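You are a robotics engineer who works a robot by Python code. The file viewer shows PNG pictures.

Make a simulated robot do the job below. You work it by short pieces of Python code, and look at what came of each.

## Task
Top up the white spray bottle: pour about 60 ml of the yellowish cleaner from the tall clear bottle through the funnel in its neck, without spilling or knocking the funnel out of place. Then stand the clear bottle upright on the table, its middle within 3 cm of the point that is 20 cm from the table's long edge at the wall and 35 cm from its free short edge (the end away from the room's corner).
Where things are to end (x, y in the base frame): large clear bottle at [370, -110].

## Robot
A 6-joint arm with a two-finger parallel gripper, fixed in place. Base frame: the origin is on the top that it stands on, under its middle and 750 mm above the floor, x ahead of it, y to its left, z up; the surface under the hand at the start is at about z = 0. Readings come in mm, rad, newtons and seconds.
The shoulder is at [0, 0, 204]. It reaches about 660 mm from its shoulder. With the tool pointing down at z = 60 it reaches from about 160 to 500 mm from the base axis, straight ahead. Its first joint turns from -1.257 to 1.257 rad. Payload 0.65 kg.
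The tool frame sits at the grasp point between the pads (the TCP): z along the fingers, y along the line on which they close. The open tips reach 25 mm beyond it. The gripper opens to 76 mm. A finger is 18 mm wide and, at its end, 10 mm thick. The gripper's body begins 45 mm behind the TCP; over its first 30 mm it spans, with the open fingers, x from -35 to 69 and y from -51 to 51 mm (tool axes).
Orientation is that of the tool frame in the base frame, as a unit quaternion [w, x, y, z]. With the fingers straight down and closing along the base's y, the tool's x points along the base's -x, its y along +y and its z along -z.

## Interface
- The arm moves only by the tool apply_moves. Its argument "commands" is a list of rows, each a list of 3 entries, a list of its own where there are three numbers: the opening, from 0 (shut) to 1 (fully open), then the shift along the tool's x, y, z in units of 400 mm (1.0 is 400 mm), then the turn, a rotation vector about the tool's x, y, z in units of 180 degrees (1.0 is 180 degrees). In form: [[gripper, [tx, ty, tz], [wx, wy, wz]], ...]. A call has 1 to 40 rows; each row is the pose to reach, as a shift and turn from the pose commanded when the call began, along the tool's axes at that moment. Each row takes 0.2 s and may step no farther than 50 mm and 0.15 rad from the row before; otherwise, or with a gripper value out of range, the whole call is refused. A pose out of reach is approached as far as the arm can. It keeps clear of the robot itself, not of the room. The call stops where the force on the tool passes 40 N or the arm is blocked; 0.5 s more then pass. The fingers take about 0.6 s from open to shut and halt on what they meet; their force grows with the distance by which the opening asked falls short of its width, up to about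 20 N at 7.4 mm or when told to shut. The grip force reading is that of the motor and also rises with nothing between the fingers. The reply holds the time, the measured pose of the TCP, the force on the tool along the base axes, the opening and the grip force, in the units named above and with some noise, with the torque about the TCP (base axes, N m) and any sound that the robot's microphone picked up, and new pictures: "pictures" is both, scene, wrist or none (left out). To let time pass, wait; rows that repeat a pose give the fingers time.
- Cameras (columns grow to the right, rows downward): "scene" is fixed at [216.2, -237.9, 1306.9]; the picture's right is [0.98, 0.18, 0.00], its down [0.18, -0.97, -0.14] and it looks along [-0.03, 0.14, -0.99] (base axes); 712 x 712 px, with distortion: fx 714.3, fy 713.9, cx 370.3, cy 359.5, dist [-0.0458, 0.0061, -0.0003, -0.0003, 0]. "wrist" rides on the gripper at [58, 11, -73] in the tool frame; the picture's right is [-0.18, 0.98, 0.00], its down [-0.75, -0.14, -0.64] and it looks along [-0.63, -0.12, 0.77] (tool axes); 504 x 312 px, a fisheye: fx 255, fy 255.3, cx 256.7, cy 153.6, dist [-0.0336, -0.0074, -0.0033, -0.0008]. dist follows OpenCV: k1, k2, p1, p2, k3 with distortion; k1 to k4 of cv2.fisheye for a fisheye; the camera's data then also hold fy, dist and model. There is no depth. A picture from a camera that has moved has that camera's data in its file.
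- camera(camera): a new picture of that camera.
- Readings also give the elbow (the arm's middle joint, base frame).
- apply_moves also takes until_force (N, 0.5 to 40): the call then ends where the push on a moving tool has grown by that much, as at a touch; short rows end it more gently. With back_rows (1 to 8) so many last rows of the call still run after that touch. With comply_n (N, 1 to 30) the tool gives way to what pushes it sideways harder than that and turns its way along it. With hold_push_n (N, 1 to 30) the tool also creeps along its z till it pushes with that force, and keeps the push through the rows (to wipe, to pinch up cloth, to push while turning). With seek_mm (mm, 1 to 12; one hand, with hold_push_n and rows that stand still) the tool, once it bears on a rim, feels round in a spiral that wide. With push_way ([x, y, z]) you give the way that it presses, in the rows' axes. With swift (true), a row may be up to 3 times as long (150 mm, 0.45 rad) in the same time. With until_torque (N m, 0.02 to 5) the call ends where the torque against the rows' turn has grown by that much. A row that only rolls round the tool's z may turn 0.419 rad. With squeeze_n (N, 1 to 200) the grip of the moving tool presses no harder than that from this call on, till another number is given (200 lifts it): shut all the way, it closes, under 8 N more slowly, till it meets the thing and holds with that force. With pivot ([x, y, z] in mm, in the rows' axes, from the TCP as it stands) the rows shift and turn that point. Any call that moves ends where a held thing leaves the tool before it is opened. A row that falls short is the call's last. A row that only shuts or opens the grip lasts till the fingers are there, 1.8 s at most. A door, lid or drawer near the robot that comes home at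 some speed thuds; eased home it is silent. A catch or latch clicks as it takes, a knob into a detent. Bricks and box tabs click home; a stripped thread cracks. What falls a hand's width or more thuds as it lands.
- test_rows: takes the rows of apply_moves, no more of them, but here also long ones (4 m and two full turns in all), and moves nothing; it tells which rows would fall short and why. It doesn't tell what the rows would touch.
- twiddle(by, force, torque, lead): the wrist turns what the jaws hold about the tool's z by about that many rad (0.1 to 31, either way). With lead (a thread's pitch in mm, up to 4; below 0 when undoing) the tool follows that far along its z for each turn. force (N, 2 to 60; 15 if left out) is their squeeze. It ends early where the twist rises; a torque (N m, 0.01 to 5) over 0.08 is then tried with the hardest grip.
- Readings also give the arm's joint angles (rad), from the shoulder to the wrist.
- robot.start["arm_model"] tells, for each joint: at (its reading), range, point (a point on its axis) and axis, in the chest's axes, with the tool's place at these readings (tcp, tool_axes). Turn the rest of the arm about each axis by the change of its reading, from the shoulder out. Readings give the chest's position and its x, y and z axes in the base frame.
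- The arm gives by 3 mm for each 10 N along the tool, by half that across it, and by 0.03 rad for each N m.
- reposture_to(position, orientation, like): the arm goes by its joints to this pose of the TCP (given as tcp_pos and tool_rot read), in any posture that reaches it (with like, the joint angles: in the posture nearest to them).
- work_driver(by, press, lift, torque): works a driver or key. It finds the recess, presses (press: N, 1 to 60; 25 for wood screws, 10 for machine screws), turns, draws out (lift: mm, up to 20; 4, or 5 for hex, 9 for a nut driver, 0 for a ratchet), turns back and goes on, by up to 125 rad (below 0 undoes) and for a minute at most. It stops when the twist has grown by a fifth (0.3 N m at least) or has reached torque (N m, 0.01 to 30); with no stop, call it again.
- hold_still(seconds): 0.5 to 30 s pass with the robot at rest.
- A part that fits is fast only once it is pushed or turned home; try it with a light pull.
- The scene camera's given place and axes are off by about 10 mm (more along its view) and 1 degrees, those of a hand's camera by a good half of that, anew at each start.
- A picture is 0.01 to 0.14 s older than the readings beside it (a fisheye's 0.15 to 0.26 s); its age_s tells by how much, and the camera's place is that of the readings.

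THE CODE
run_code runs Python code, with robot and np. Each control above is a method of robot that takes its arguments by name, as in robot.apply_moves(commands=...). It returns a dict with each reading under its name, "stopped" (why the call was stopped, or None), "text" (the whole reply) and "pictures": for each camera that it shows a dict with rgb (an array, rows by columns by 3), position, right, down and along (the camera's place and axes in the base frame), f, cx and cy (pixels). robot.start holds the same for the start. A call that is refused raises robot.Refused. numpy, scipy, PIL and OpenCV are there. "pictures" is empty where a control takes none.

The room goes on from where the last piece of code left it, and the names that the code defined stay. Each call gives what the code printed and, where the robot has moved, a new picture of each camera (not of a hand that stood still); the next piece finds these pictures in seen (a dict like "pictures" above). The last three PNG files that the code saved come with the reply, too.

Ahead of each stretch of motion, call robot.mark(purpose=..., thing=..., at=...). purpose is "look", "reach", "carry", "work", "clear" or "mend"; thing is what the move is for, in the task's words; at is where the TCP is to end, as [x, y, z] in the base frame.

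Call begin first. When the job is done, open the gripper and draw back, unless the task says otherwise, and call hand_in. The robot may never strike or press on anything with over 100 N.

Request:
begin()

```text
The code runs in /workdir/runs/start0.
clock: 0.0
tcp_pos: [136.7, -211.4, 369.5]
tool_rot: [0.0, 0.001, 1.0, -0.002]
force: [0.6, -0.5, 0.1]
moment: [0.02, 0.01, 0.0]
finger_gap: 76.1
finger_force: 0.0
joint angles: [0.998, 0.0, 0.0, 0.857, 0.0, 1.569, -0.998]
elbow: [-0.3, 0.8, 403.2]
chest position: [-0.3, -0.0, 204.2]
chest axes: [[1.0, 0.0004, 0.0], [-0.0004, 1.0, 0.0], [0.0, 0.0, 1.0]]
at 0 s; pictures: scene, wrist
```

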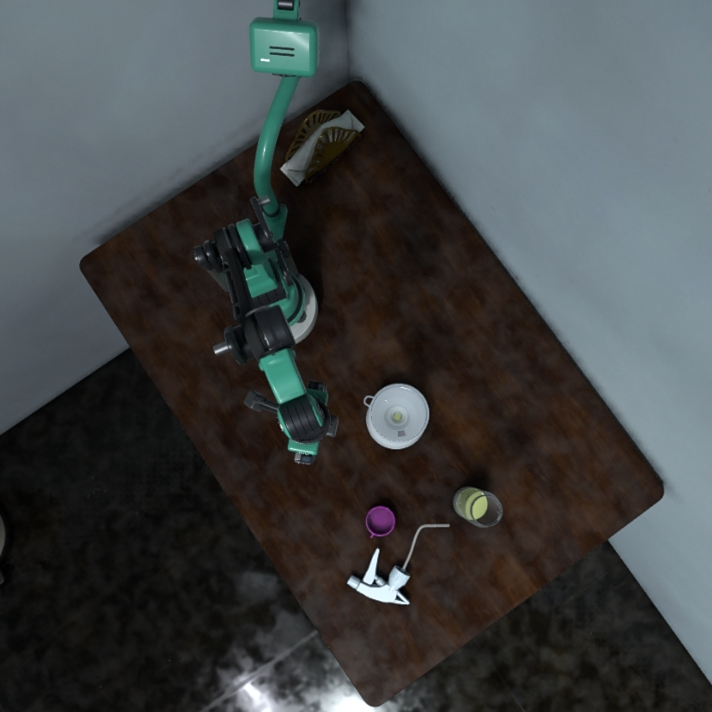

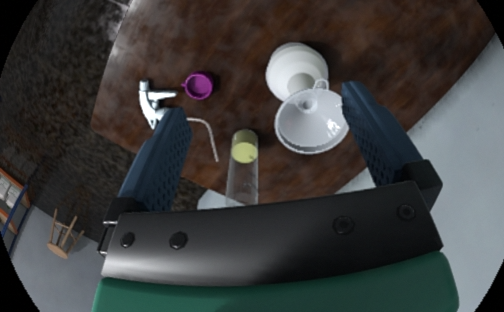

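```python
import cv2, json
from PIL import Image
s=robot.start
for k,v in s.items():
    if k!='pictures': print(k, v)
for n,p in s['pictures'].items():
    print(n,{k:v for k,v in p.items() if k!='rgb'})
sc=s['pictures']['scene']['rgb']; wr=s['pictures']['wrist']['rgb']
Image.fromarray(sc[360:630,320:540]).resize((1100,1350),Image.LANCZOS).save('a.png')
Image.fromarray(wr).resize((1512,936),Image.LANCZOS).save('b.png')
```

```text
stopped None
text clock: 0.0
tcp_pos: [136.7, -211.4, 369.5]
tool_rot: [0.0, 0.001, 1.0, -0.002]
force: [0.6, -0.5, 0.1]
moment: [0.02, 0.01, 0.0]
finger_gap: 76.1
finger_force: 0.0
joint angles: [0.998, 0.0, 0.0, 0.857, 0.0, 1.569, -0.998]
elbow: [-0.3, 0.8, 403.2]
chest position: [-0.3, -0.0, 204.2]
chest axes: [[1.0, 0.0004, 0.0], [-0.0004, 1.0, 0.0], [0.0, 0.0, 1.0]]
clock 0.0
tcp_pos [136.7, -211.4, 369.5]
tool_rot [0.0, 0.001, 1.0, -0.002]
force [0.6, -0.5, 0.1]
moment [0.02, 0.01, 0.0]
finger_gap 76.1
finger_force 0.0
joint angles [0.998, 0.0, 0.0, 0.857, 0.0, 1.569, -0.998]
elbow [-0.3, 0.8, 403.2]
chest position [-0.3, -0.0, 204.2]
chest axes [[1.0, 0.0004, 0.0], [-0.0004, 1.0, 0.0], [0.0, 0.0, 1.0]]
arm_model {'at': [0.99903, 0.00052, 0.0, 0.85626, -0.00035, 1.56888, -0.9992], 'range': [[-1.20428, 1.20428], [-0.90757, 1.46608], [0.0, 0.0], [0.48869, 2.9147], [-2.86234, 2.86234], [-2.00713, 2.00713], [-3.00197, 3.00197]], 'point': [[0.0, 0.0, -104.0], [0.0, 0.0, 0.0], [0.0, 0.0, 60.0], [0.1, -0.1, 200.0], [81.8, -127.1, 331.1], [135.9, -211.2, 331.1], [136.0, -211.4, 272.1]], 'axis': [[0.0, 0.0, -1.0], [0.0, 0.0, 0.0], [0.0, 0.0, 0.0], [0.0, 0.0, 0.0], [0.5411, -0.841, 0.0], [0.841, 0.5411, -0.0004], [0.0007, -0.0018, -1.0]], 'slides': [False, False, False, False, False, False, False], 'tcp': [136.0, -211.5, 165.1], 'tool_axes': [[-1.0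, -0.0001, -0.0007], [-0.0001, 1.0, -0.0018], [0.0007, -0.0018, -1.0]]}
scene {'position': array([ 216.2, -237.9, 1306.9]), 'right': array([0.9828, 0.1846, 0.    ]), 'down': array([ 0.1828, -0.9733, -0.1391]), 'along': array([-0.0257,  0.1368, -0.9903]), 'f': 714.3, 'cx': 370.3, 'cy': 359.5, 'fy': 713.9, 'dist': array([-0.0458,  0.0061, -0.0003, -0.0003,  0.    ]), 'model': 'radial', 'age_s': 0.106}
wrist {'position': array([  77.2, -201.1,  441.3]), 'right': array([ 0.1833,  0.983 , -0.0036]), 'down': array([ 0.7527, -0.1381,  0.6438]), 'along': array([ 0.6323, -0.1207, -0.7652]), 'f': 255.0, 'cx': 256.7, 'cy': 153.6, 'fy': 255.3, 'dist': array([-0.0336, -0.0074, -0.0033, -0.0008]), 'model': 'fisheye', 'age_s': 0.233}
at 0 s; pictures: a.png, b.png
```

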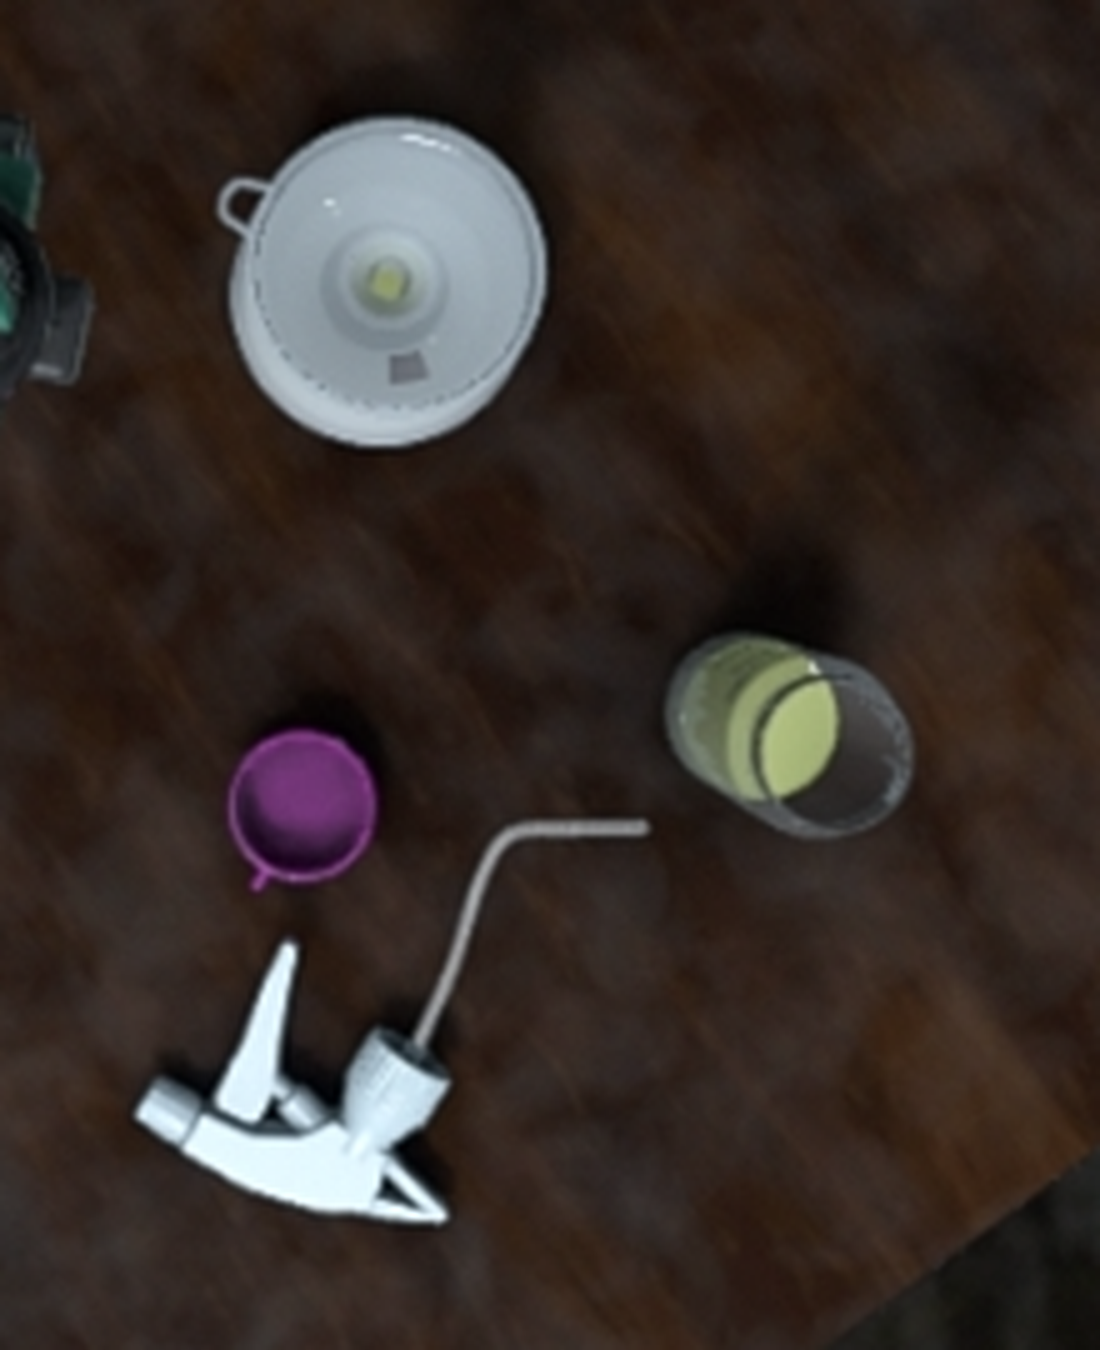

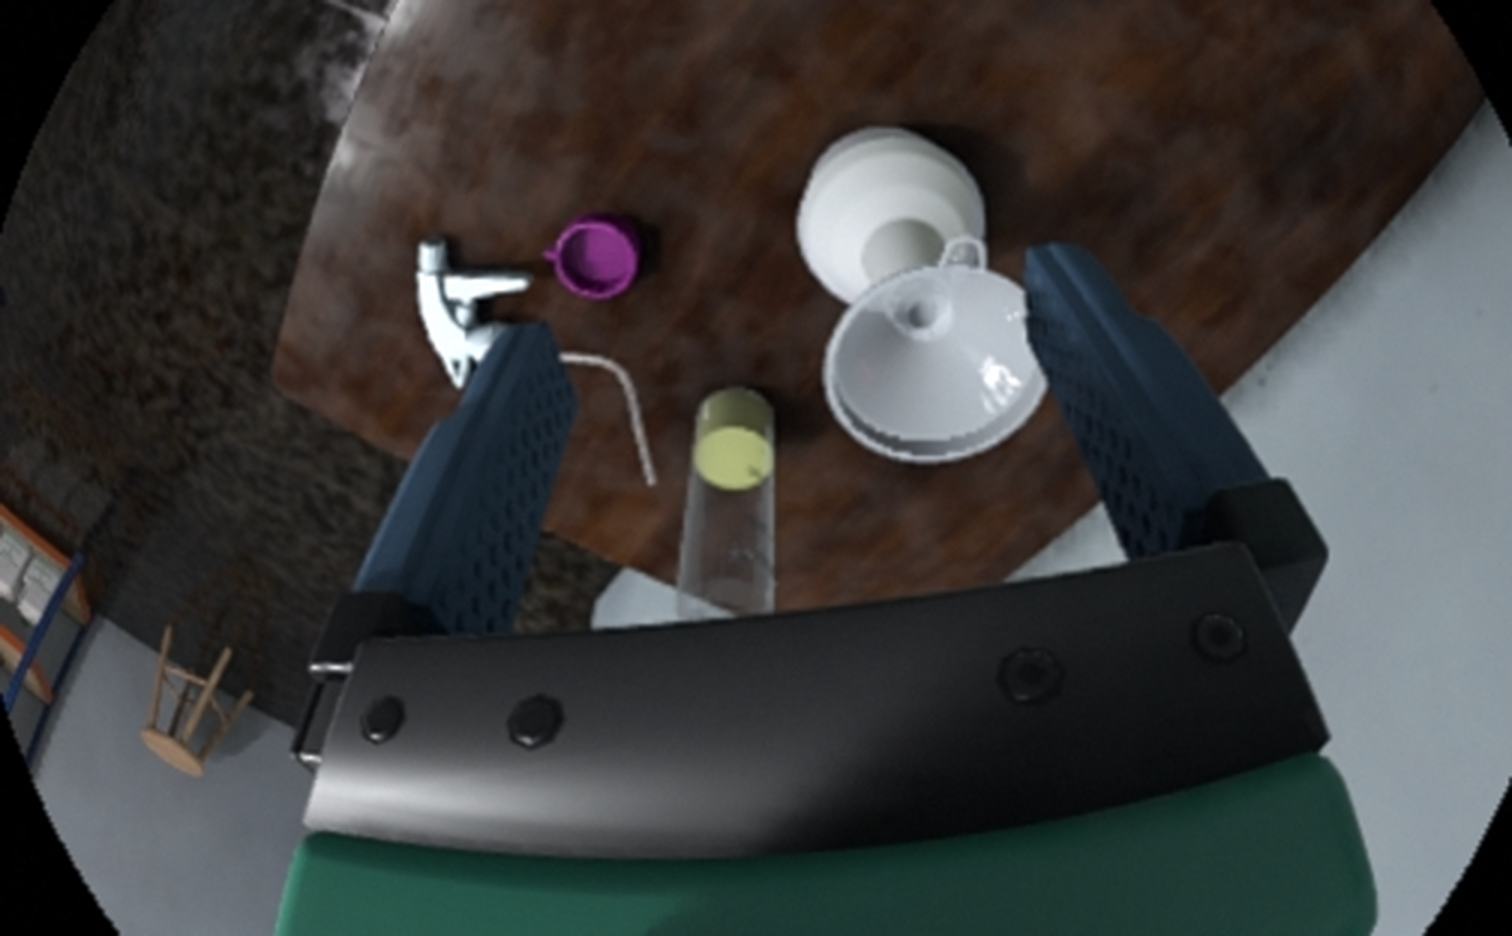

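```python
from scipy.spatial.transform import Rotation as Rot
from scipy.optimize import least_squares
def ray(p,u,v):
    K=np.array([[p['f'],0,p['cx']],[0,p['fy'],p['cy']],[0,0,1]])
    pt=np.array([[[u,v]]],float)
    if p['model']=='fisheye':
        xd=(u-p['cx'])/p['f']; yd=(v-p['cy'])/p['fy']; td=np.hypot(xd,yd); t=td; k=p['dist']
        for i in range(30): t=td/(1+k[0]*t**2+k[1]*t**4+k[2]*t**6+k[3]*t**8)
        d=np.array([np.sin(t)*xd/td,np.sin(t)*yd/td,np.cos(t)])
    else:
        n=cv2.undistortPoints(pt,K,np.array(p['dist']))[0,0]; d=np.array([n[0],n[1],1])
    w=d[0]*p['right']+d[1]*p['down']+d[2]*p['along']
    return w/np.linalg.norm(w)
def onz(p,u,v,z):
    d=ray(p,u,v); return p['position']+d*(z-p['position'][2])/d[2]
def proj(p,P):
    P=np.atleast_2d(np.array(P,float))-p['position']
    c=np.stack([P@p['right'],P@p['down'],P@p['along']],1)
    k=p['dist']
    if p['model']=='fisheye':
        r=np.hypot(c[:,0],c[:,1]); t=np.arctan2(r,c[:,2])
        td=t*(1+k[0]*t**2+k[1]*t**4+k[2]*t**6+k[3]*t**8)
        x=td*c[:,0]/r; y=td*c[:,1]/r
    else:
        a=c[:,0]/c[:,2]; b=c[:,1]/c[:,2]; r2=a*a+b*b
        f=1+k[0]*r2+k[1]*r2**2+k[4]*r2**3
        x=a*f+2*k[2]*a*b+k[3]*(r2+2*a*a); y=b*f+k[2]*(r2+2*b*b)+2*k[3]*a*b
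    return np.stack([p['f']*x+p['cx'],p['fy']*y+p['cy']],1)
def tri(pairs):
    A=np.zeros((3,3));b=np.zeros(3)
    for p,u,v in pairs:
        d=ray(p,u,v);M=np.eye(3)-np.outer(d,d);A+=M;b+=M@p['position']
    X=np.linalg.solve(A,b)
    return X,[np.linalg.norm(np.cross(X-p['position'],ray(p,u,v))) for p,u,v in pairs]
def avg(name,n=6):
    ims=[]
    for i in range(n):
        r=robot.camera(camera=name); p=r['pictures'][name]; ims.append(p['rgb'].astype(float))
    p=dict(p); p['rgb']=np.mean(ims,0)
    return p
def crop(p,x0,y0,x1,y1,sc,name,gam=1.0,pts=None,grid=10):
    im=(255*(np.clip(p['rgb'][y0:y1,x0:x1],0,255)/255.)**gam).astype(np.uint8)
    im=cv2.resize(im,None,fx=sc,fy=sc,interpolation=cv2.INTER_CUBIC)
    if grid:
        for x in range((x0//grid+1)*grid,x1,grid):
            X=int((x-x0+.5)*sc); cv2.line(im,(X,0),(X,8),(255,255,0),1); cv2.putText(im,str(x),(X-12,20),0,0.38,(255,255,0),1)
        for y in range((y0//grid+1)*grid,y1,grid):
            Y=int((y-y0+.5)*sc); cv2.line(im,(0,Y),(8,Y),(255,255,0),1); cv2.putText(im,str(y),(10,Y+4),0,0.38,(255,255,0),1)
    if pts is not None:
        for u,v in pts: cv2.circle(im,(int((u-x0+.5)*sc),int((v-y0+.5)*sc)),1,(255,0,0),-1)
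    Image.fromarray(im).save(name)
S0=avg('scene'); W0=avg('wrist')
crop(S0,440,470,520,545,12,'a.png',0.7)
crop(W0,200,30,360,220,6,'b.png',0.8)
crop(S0,355,375,440,460,11,'c.png',1.3)
for n,(u,v) in dict(c1=(357,78),c2=(667,492),c3=(373,710),c4=(77,262),bot=(468,501),base=(275,308)).items(): print(n,onz(S0,u,v,0))
print(tri([(S0,397.5,416),(W0,307,105)]))
print(tri([(S0,380.5,521),(W0,199,86.5)]))
print(tri([(S0,449.5,525.3),(W0,217.3,161)]))
print(tri([(S0,475.5,505.5),(W0,244.2,152.5)]))
print(tri([(S0,399.5,412.5),(W0,312,121)]))
```

```text
c1 [ 53.17174553 488.48723225   0.        ]
c2 [ 757.39492094 -197.06516748    0.        ]
c3 [ 301.21264447 -664.53802341    0.        ]
c4 [-399.70125552   23.64450762    0.        ]
bot [ 402.95639299 -278.16075691    0.        ]
base [-10.62851943   5.30752491   0.        ]
(array([ 246.71882455, -163.7796993 ,  151.40814155]), [np.float64(2.9347533826795424), np.float64(2.9347533826795704)])
(array([ 252.65334223, -342.96675326,   11.88087096]), [np.float64(2.4455889352168274), np.float64(2.4455889352168234)])
(array([ 363.25363484, -323.59028848,  102.26301589]), [np.float64(4.2086647405357684), np.float64(4.208664740535747)])
(array([ 411.95691368, -287.11180897,   28.39949448]), [np.float64(4.698078069376393), np.float64(4.698078069376303)])
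(array([ 248.03294209, -161.99113491,  188.17204799]), [np.float64(4.6673792798298495), np.float64(4.6673792798298495)])
at 0 s; pictures: a.png, b.png, c.png
```

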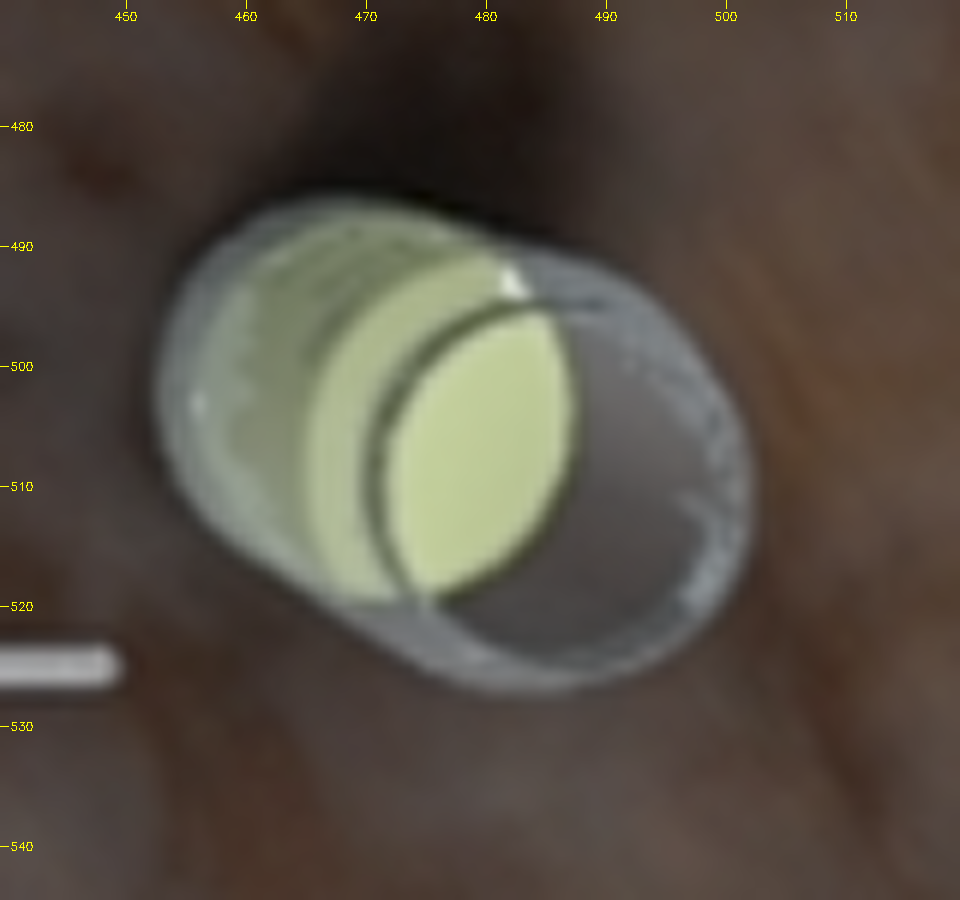

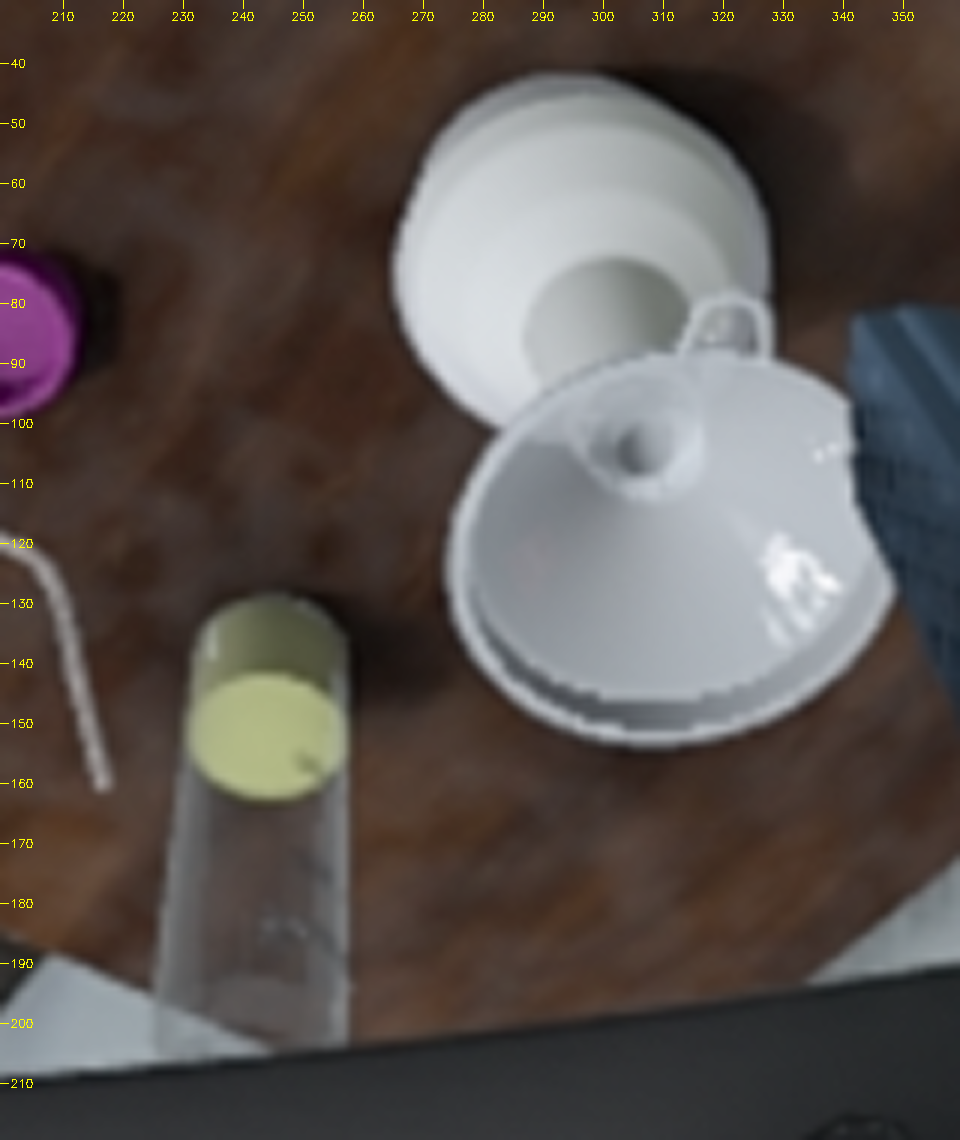

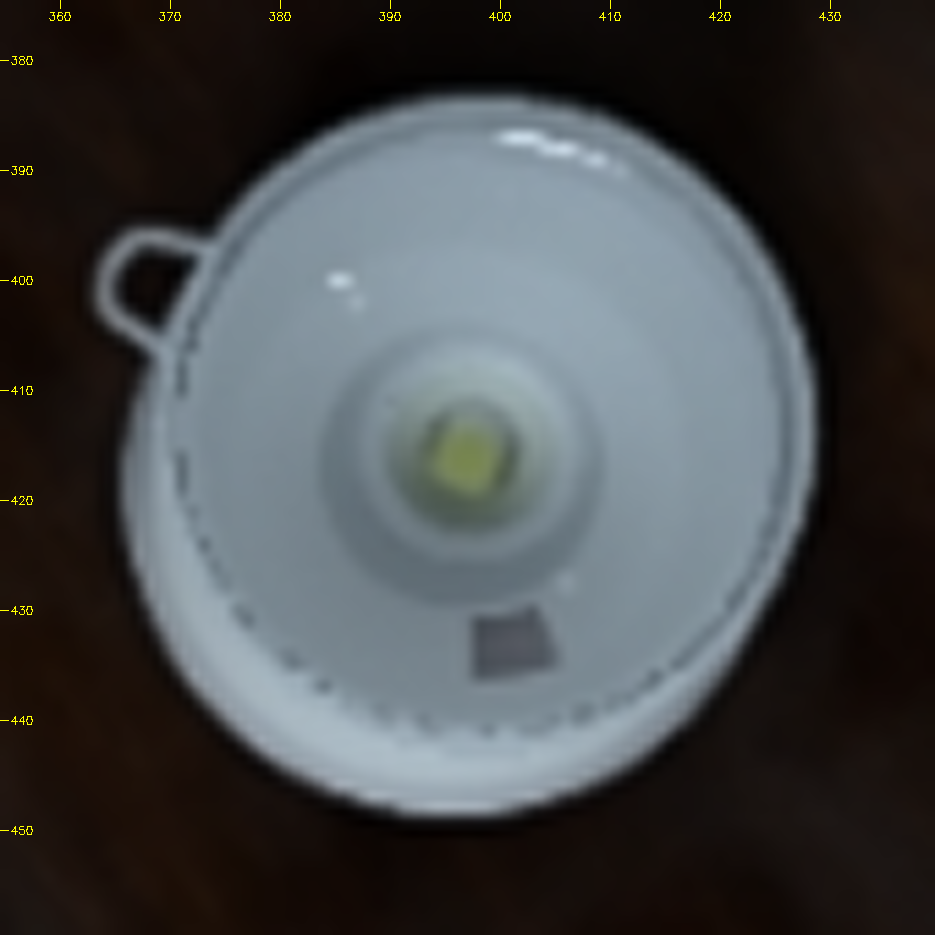

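```python
a1=-0.998; e=np.array([np.cos(a1),np.sin(a1),0]); l=np.array([-np.sin(a1),np.cos(a1),0]); Z=np.array([0,0,1.])
pts=[Z*0,Z*204,Z*404,Z*535+e*151,Z*535+e*251,np.array([136.7,-211.4,369.5]),W0['position']]
pp=proj(S0,pts); print(pp)
crop(S0,180,185,360,480,5,'a.png',0.6,pp,20)
crop(S0,335,495,465,615,8,'b.png',0.6)
crop(W0,120,55,270,215,7,'c.png',0.7)
r=robot.camera(camera='scene'); print(r['text'])
```

```text
[[279.99682437 311.69608249]
 [263.91196908 285.28207766]
 [241.43924221 248.3503842 ]
 [268.62003016 336.51587792]
 [301.89543343 421.06900355]
 [314.32271373 428.29178966]
 [263.32252508 408.2313347 ]]
taken
at 0 s; pictures: a.png, b.png, c.png
```

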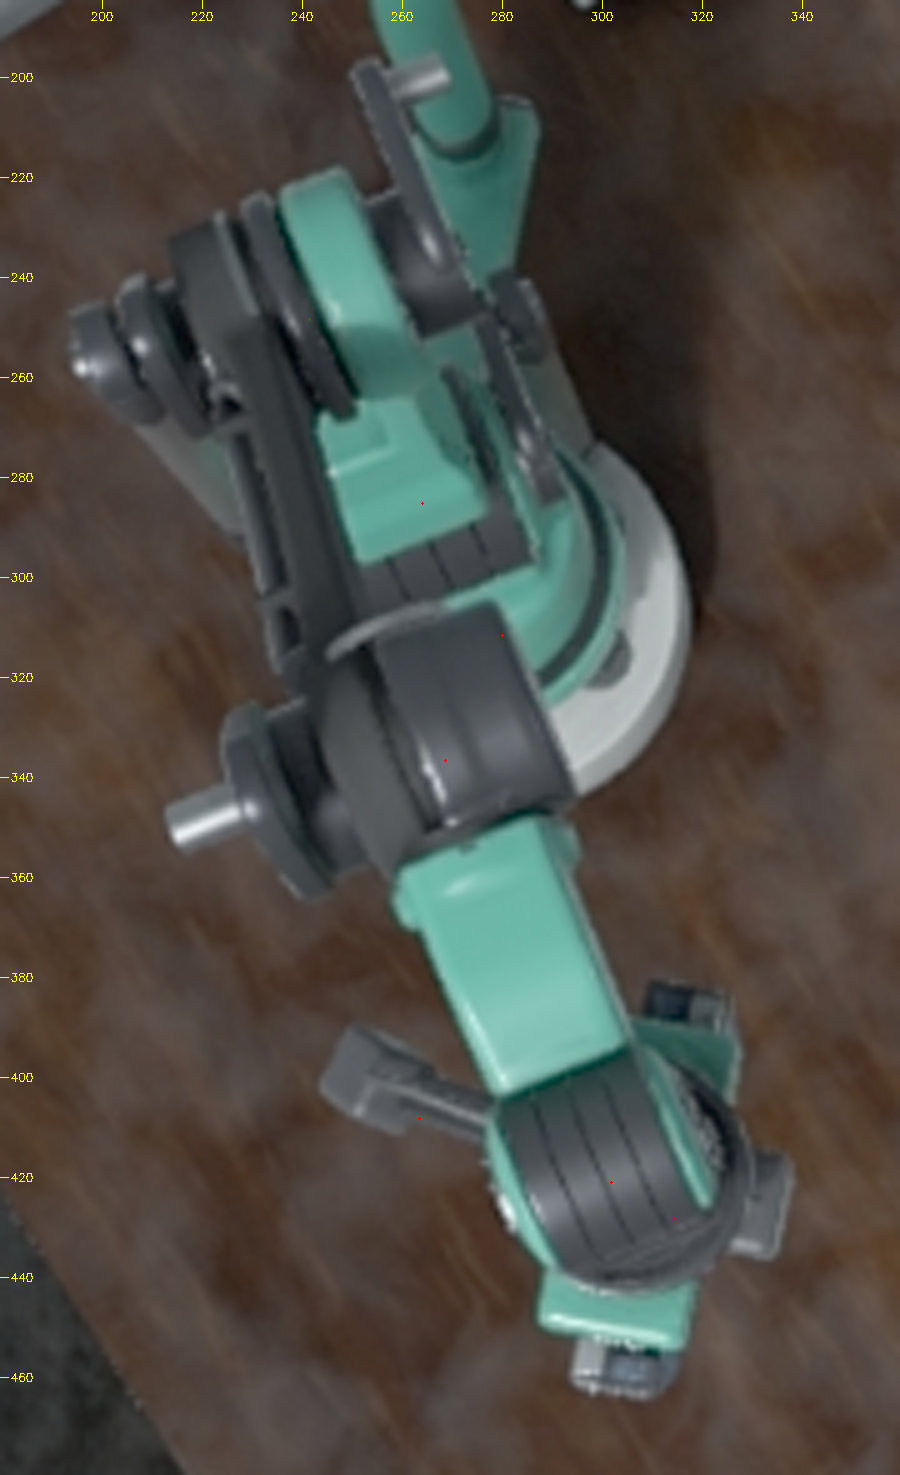

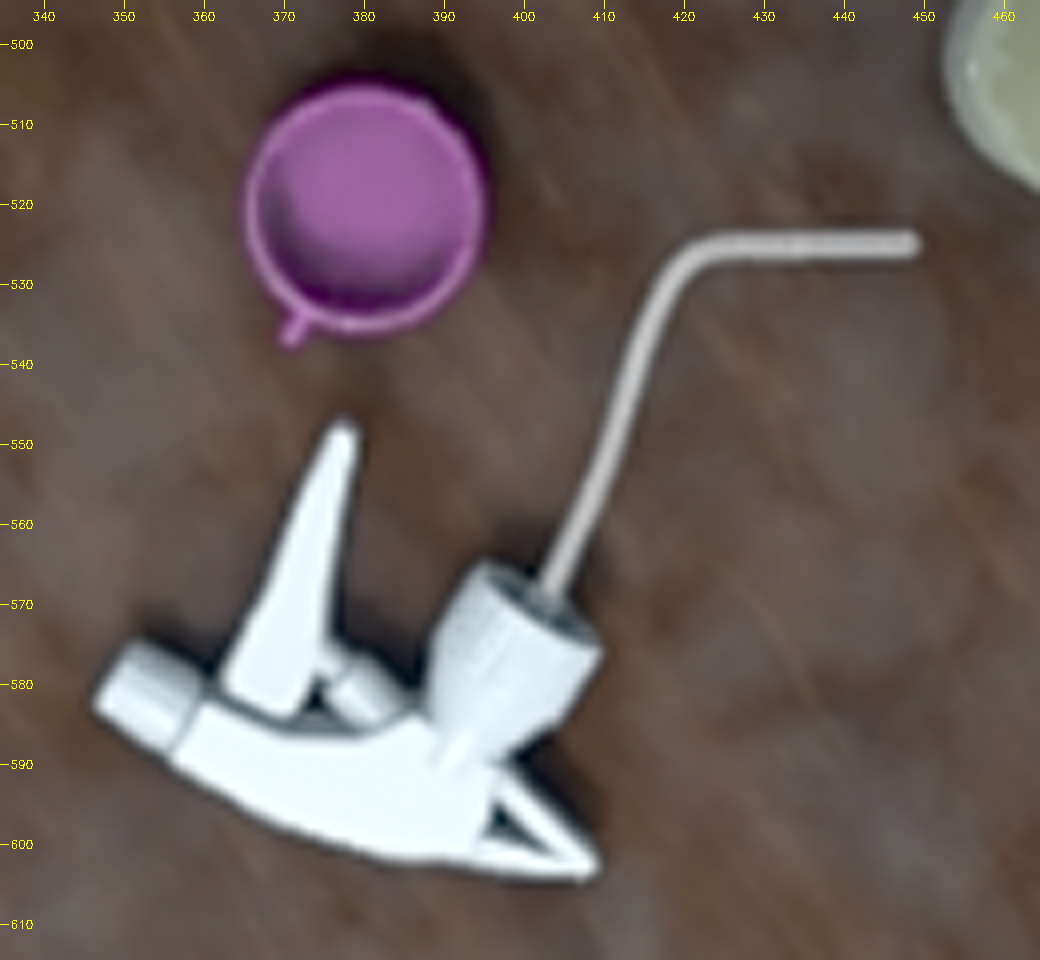

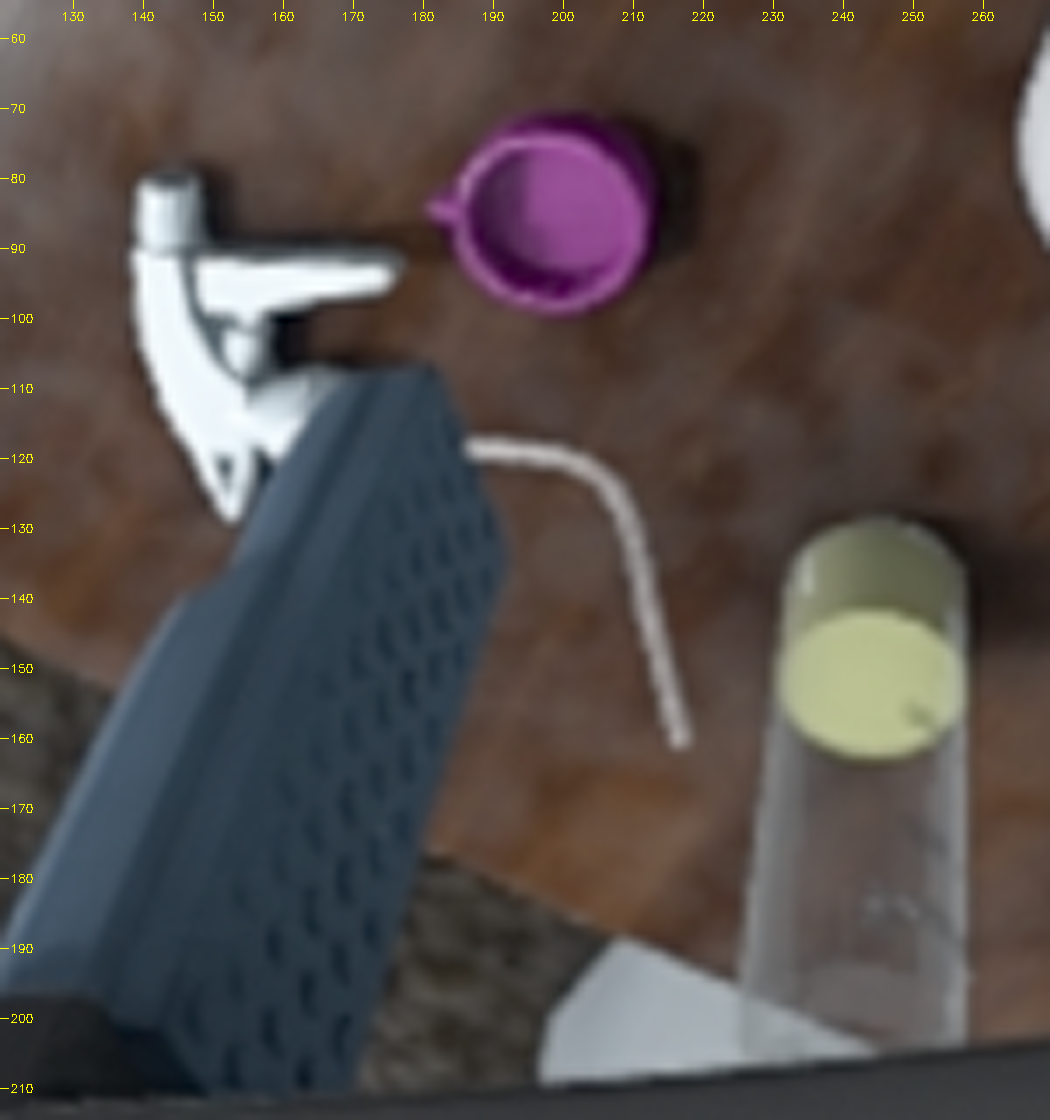

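```python
from scipy.interpolate import CubicSpline, PchipInterpolator
D=np.pi/180
Rx=lambda a:Rot.from_rotvec([a,0,0]).as_matrix(); Ry=lambda a:Rot.from_rotvec([0,a,0]).as_matrix(); Rz=lambda a:Rot.from_rotvec([0,0,a]).as_matrix()
R0=Ry(-np.pi/2)@np.diag([-1,1,-1.]); LT=166.0
def ik(P,R):
    w=P-LT*R[:,2]; a=np.arctan2(w[1],w[0]); s=np.hypot(w[0],w[1])-100; h=w[2]-204.2
    d=np.hypot(s,h); half=np.arccos(min(d/400,1)); q2=np.pi/2-(np.arctan2(h,s)+half); q4=2*half
    M=Rz(-a)@R@R0.T
    q6=np.arccos(M[0,0]); q5=np.arctan2(M[1,0],-M[2,0]); q7=np.arctan2(M[0,1],M[0,2])
    return np.array([-a,q2,0,q4,q5,q6,q7])
def fk(q):
    a=-q[0]; e=np.array([np.cos(a),np.sin(a),0]); el=Z*204.2+200*(np.sin(q[1])*e+np.cos(q[1])*Z)
    j=el+200*(np.sin(q[1]+q[3])*e+np.cos(q[1]+q[3])*Z); w=j+100*e
    R=Rz(a)@Rx(q[4])@Ry(q[5])@Rx(q[6])@R0
    return w+LT*R[:,2],R,el,j,w
def Rside(psi,phi): return Rz(psi*D)@Ry(phi*D)@R0
def q2R(q): return Rot.from_quat([q[1],q[2],q[3],q[0]]).as_matrix()
print(fk(np.array(s['arm_model']['at']))[:2])
CMD=[np.array([136.0,-211.5,369.5]),np.diag([-1,1,-1.])]
def mkrows(poses,g):
    P0,Rc=CMD; gs=np.broadcast_to(g,(len(poses),))
    return [[float(gi),(Rc.T@(P-P0)/400).tolist(),(Rot.from_matrix(Rc.T@R).as_rotvec()/np.pi).tolist()] for (P,R),gi in zip(poses,gs)]
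def wcam(P,R):
    p=dict(W0); Rs=np.array(s['arm_model']['tool_axes']).T
    Ps=np.array(s['tcp_pos'])
    for k in ('right','down','along'): p[k]=R@Rs.T@W0[k]
    p['position']=P+R@np.array([58,11,-73.]); return p
B=np.array([407,-288,0.]); F=np.array([248,-167,190.])
for psi in(-90,-100,-105):
  for phi in (15,20):
    R=Rside(psi,phi); P=B+Z*120-5*R[:,2]; q=ik(P,R); _,_,el,j,w=fk(q)
    a=-q[0]; e=np.array([np.cos(a),np.sin(a),0]); l=np.array([-np.sin(a),np.cos(a),0])
    sF=F@e; t=(sF-el@e)/((j-el)@e)
    print(psi,phi,q.round(2),'lat',round(F@l),'z at funnel',round((el+t*(j-el))[2]),'sj',round(j@e-sF))
for P,psi,phi in [((415,-150,230),-95,50),((400,-140,230),-90,52),((410,-150,210),-95,45)]:
    R=Rside(psi,phi); P=np.array(P,float); print(ik(P,R).round(2),proj(wcam(P,R),[B,B+Z*200,F]).round())
# pour poses
for pt in (-45,-35,-25):
  for chi in (10,20,30):
    # bottle frame: u = up axis of bottle
    phi=15*D; tau=90*D
    z=np.array([np.cos(pt*D)*np.cos(chi*D),np.sin(pt*D)*np.cos(chi*D),-np.sin(chi*D)])
    f=lambda b: np.array([np.cos(b)*np.sin(tau),np.sin(b)*np.sin(tau),np.cos(tau)])
    b=least_squares(lambda b:[f(b[0])@z+np.sin(phi)],[pt*D-100*D]).x[0]; u=f(b)
    x=(-u-np.sin(phi)*z)/np.cos(phi); R=np.stack([x,np.cross(z,x),z],1)
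    P=F+Z*40-u*100
    print(pt,chi,round(b/D),ik(P,R).round(2))
```

```text
(array([ 136.08008667, -211.58806955,  369.17515486]), array([[-9.99999710e-01, -1.69666603e-04,  7.42628094e-04],
       [-1.71003787e-04,  9.99998364e-01, -1.80091836e-03],
       [-7.42321324e-04, -1.80104483e-03, -9.99998103e-01]]))
-90 15 [ 0.29  1.08  0.    1.22 -1.3   1.29  1.49] lat -88 z at funnel 200 sj 39
-90 20 [ 0.3   1.04  0.    1.22 -1.21  1.29  1.46] lat -85 z at funnel 211 sj 40
-100 15 [ 0.28  1.21  0.    0.95 -1.31  1.47  1.54] lat -92 z at funnel 210 sj 69
-100 20 [ 0.29  1.16  0.    0.96 -1.22  1.46  1.53] lat -89 z at funnel 221 sj 68
-105 15 [ 0.28  1.29  0.    0.78 -1.31  1.55  1.57] lat -92 z at funnel 210 sj 83
-105 20 [ 0.29  1.24  0.    0.8  -1.22  1.55  1.56] lat -90 z at funnel 220 sj 83
[ 0.1   0.69  0.    0.9  -0.7   1.56  1.56] [[254.  -9.]
 [279. 144.]
 [ 54. 138.]]
[ 0.09  0.54  0.    1.11 -0.66  1.51  1.5 ] [[259.   2.]
 [283. 151.]
 [ 59. 135.]]
[ 0.08  0.67  0.    1.07 -0.79  1.58  1.58] [[257. -16.]
 [285. 151.]
 [ 53. 158.]]
-45 10 -150 [ 0.01 -0.1   0.    2.47 -1.32  0.79  3.01]
-45 20 -151 [ 0.04 -0.2   0.    2.37 -1.08  0.81  2.89]
-45 30 -152 [ 0.08 -0.23  0.    2.24 -0.84  0.85  2.77]
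-35 10 -140 [ 0.05 -0.27  0.    2.6  -1.25  0.59  2.92]
-35 20 -141 [ 0.07 -0.37  0.    2.49 -0.95  0.63  2.72]
-35 30 -142 [ 0.11 -0.38  0.    2.34 -0.69  0.71  2.55]
-25 10 -130 [ 0.13 -0.48  0.    2.71 -1.04  0.35  2.69]
-25 20 -131 [ 0.15 -0.56  0.    2.58 -0.66  0.45  2.38]
-25 30 -132 [ 0.17 -0.53  0.    2.43 -0.42  0.58  2.22]
at 0 s; pictures: none, as the robot has not moved
```

```python
def ease(n):
    t=np.arange(1,n+1)/n; return (1-np.cos(np.pi*t))/2*0.6+0.4*t
def steps(poses):
    pr=CMD; dp=[];da=[]
    for P,R in poses:
        dp.append(np.linalg.norm(P-pr[0])); da.append(Rot.from_matrix(pr[1].T@R).magnitude()); pr=(P,R)
    return round(max(dp),1),round(max(da),3)
LOG=[]
def go(poses,g,**kw):
    r=robot.apply_moves(commands=mkrows(poses,g),**kw)
    if r['stopped'] is None: CMD[0],CMD[1]=poses[-1][0].copy(),poses[-1][1].copy()
    LOG.append(r)
    P=np.array(r['tcp_pos']); R=q2R(r['tool_rot'])
    print('t',r['clock'],'stop',r['stopped'],'P',P,'dP',(P-poses[-1][0]).round(1),'dR',(Rot.from_matrix(R@poses[-1][1].T).as_rotvec()/D).round(2),'F',r['force'],'M',r['moment'],'gap',r['finger_gap'],r['finger_force'],'q',r['joint angles'])
    return r
qs=ik(*CMD); PA=np.array([402,-148,235.]); RA=Rside(-90,59); qA=ik(PA,RA)
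print(qs.round(2),qA.round(2),proj(wcam(PA,RA),[B,B+Z*200,F]).round())
pathA=[fk(qs+(qA-qs)*t)[:2] for t in ease(18)]
print(steps(pathA)); print(np.array([p for p,_ in pathA]).round())
print(robot.test_rows(commands=mkrows(pathA,1.0))['text'])
```

```text
[ 1.    0.    0.    0.85  0.    1.57 -1.  ] [ 0.15  0.56  0.    0.99 -0.54  1.49  1.44] [[261.  18.]
 [282. 163.]
 [ 56. 132.]]
(np.float64(24.5), 0.127)
[[ 142. -214.  367.]
 [ 150. -218.  363.]
 [ 161. -222.  358.]
 [ 174. -226.  352.]
 [ 190. -229.  345.]
 [ 207. -231.  337.]
 [ 227. -232.  328.]
 [ 247. -231.  318.]
 [ 269. -227.  308.]
 [ 290. -221.  298.]
 [ 311. -214.  288.]
 [ 330. -204.  278.]
 [ 348. -194.  268.]
 [ 364. -183.  259.]
 [ 377. -173.  251.]
 [ 388. -163.  245.]
 [ 396. -155.  239.]
 [ 402. -148.  235.]]
every row is in reach
at 0 s; pictures: scene, wrist
```

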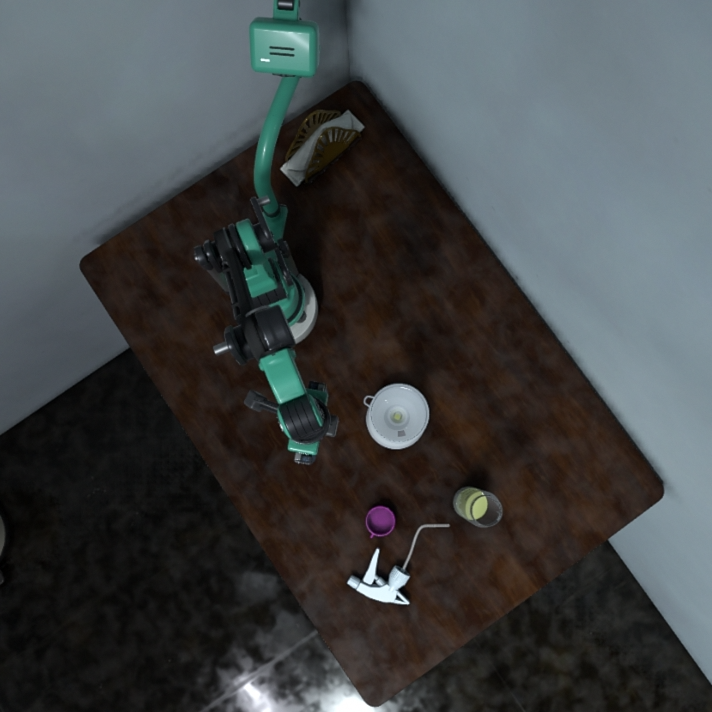

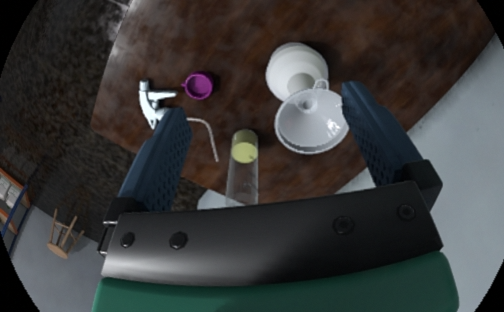

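```python
robot.mark(purpose='reach',thing='tall clear bottle',at=[407,-283,120])
r=go(pathA,1.0)
SA=avg('scene'); WA=avg('wrist')
print({k:v for k,v in WA.items() if k!='rgb'})
crop(WA,0,0,504,312,3,'a.png',0.8,proj(WA,[B,B+Z*200,F]),20)
crop(WA,220,0,330,200,7,'b.png',0.8,None,10)
```

```text
t 4.1 stop None P [ 402.9 -148.5  233.3] dP [ 0.9 -0.5 -1.7] dR [-0.18  0.11 -0.2 ] F [0.6, 0.4, -0.3] M [-0.02, -0.02, 0.02] gap 76.1 0.0 q [0.154, 0.567, 0.0, 1.552, -0.538, 1.494, 1.44]
{'position': array([413. , -61.3, 267.1]), 'right': array([ 0.983 , -0.1583,  0.0932]), 'down': array([-0.1395, -0.3131,  0.9394]), 'along': array([-0.1196, -0.9364, -0.3299]), 'f': 255.0, 'cx': 256.7, 'cy': 153.6, 'fy': 255.3, 'dist': array([-0.0336, -0.0074, -0.0033, -0.0008]), 'model': 'fisheye', 'age_s': 0.231}
at 4 s; pictures: scene, wrist, a.png, b.png
```

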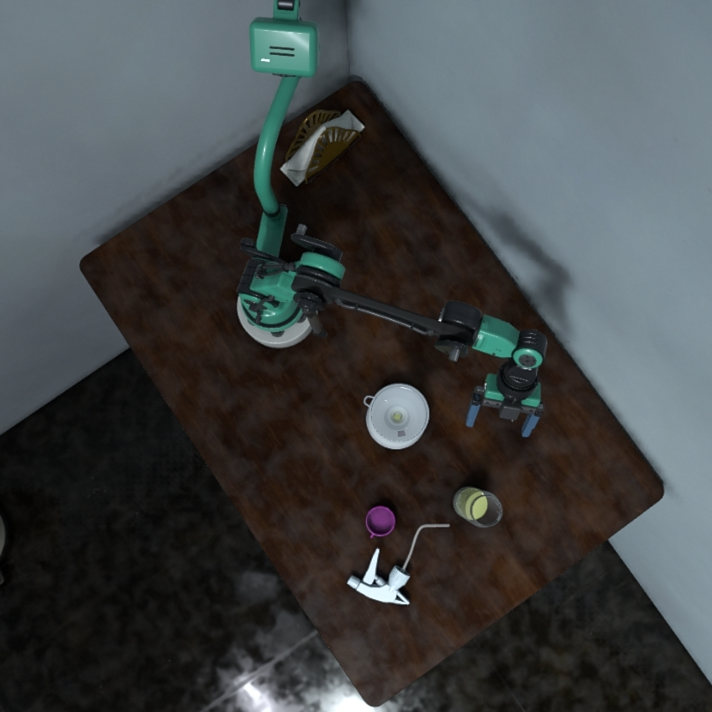

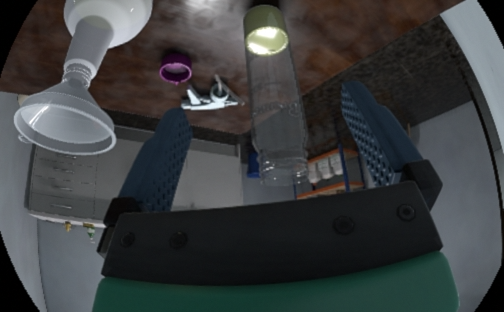

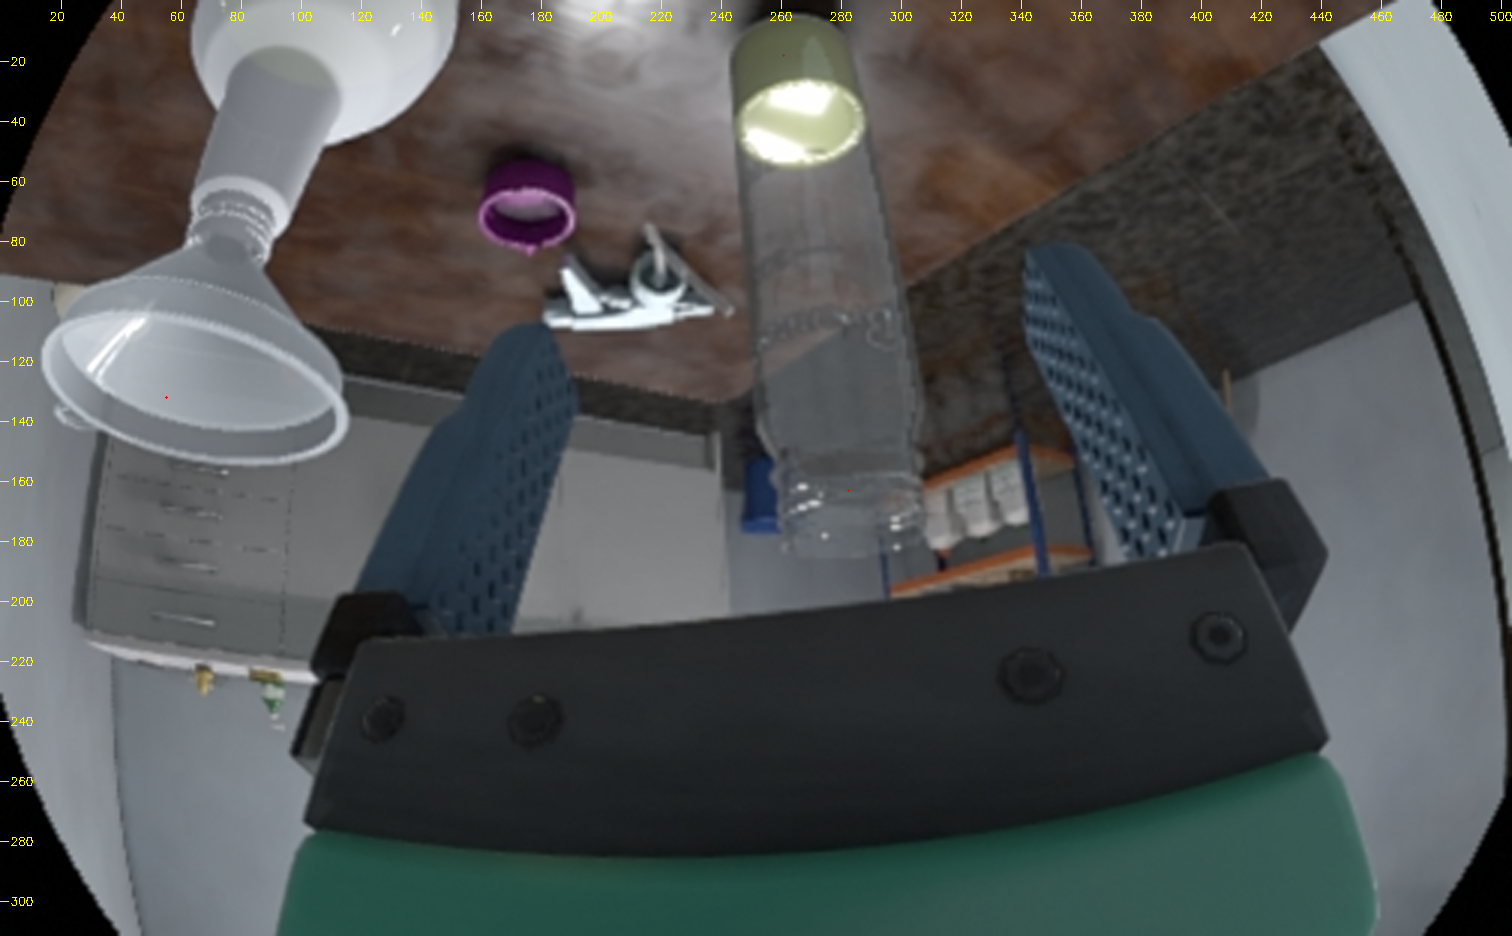

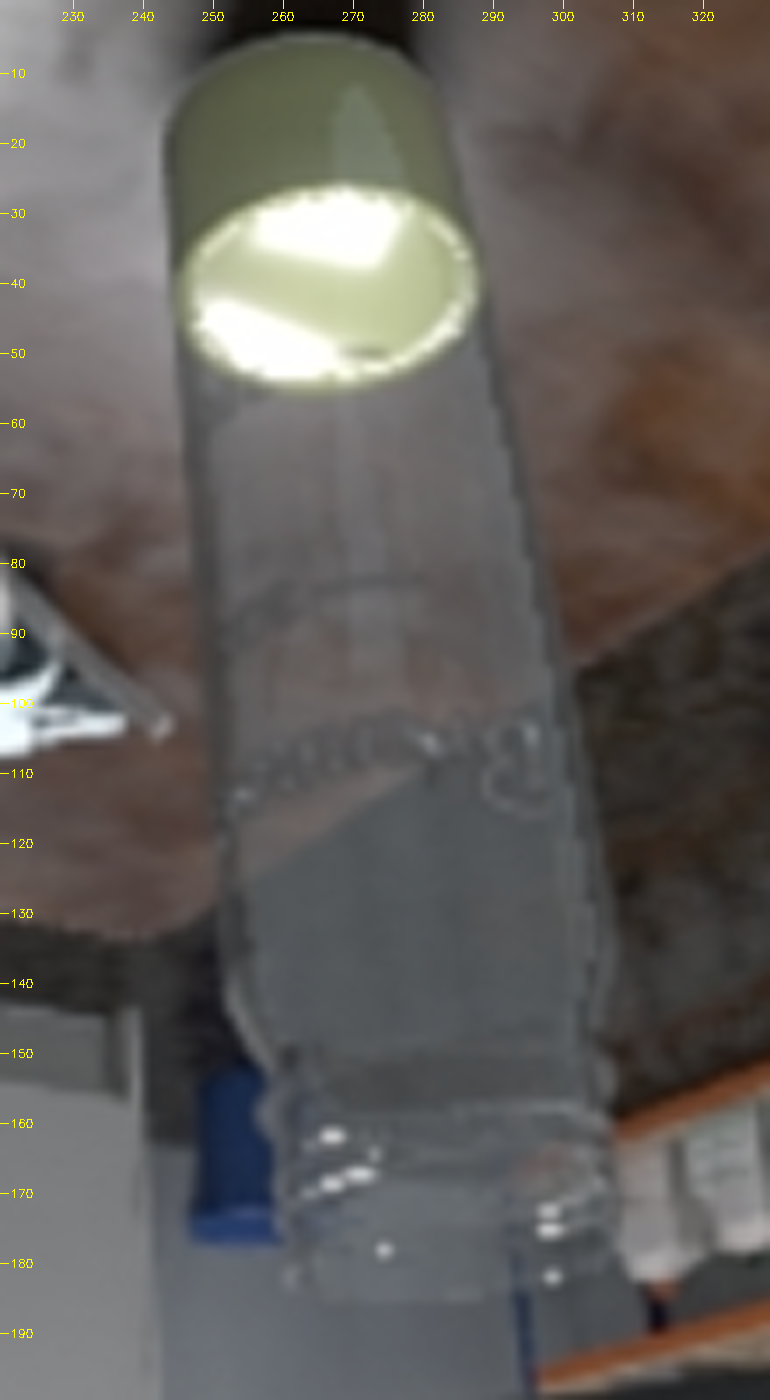

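```python
from scipy.ndimage import map_coordinates, gaussian_filter
gx=np.arange(0,700,1.5); gy=np.arange(150,-650,-1.5); GX,GY=np.meshgrid(gx,gy)
def rect(p,z=0):
    uv=proj(p,np.stack([GX.ravel(),GY.ravel(),np.full(GX.size,z)],1))
    im=np.stack([map_coordinates(p['rgb'][...,c],[uv[:,1],uv[:,0]],order=1,cval=0) for c in range(3)],1).reshape(GX.shape+(3,))
    return im
rs=[rect(p) for p in (S0,W0,WA)]
Image.fromarray((255*(np.hstack(rs)/255)**0.6).astype(np.uint8)).save('a.png')
crop(SA,425,290,565,450,8,'b.png',0.6,proj(SA,[np.array(r['tcp_pos'])+q2R(r['tool_rot'])@np.array(v) for v in ([0,43,25],[0,-43,25],[0,0,-166],[0,0,0],[-35,0,-45])]))
crop(WA,0,0,170,170,7,'c.png',0.9)
```

```text
at 4 s; pictures: a.png, b.png, c.png
```

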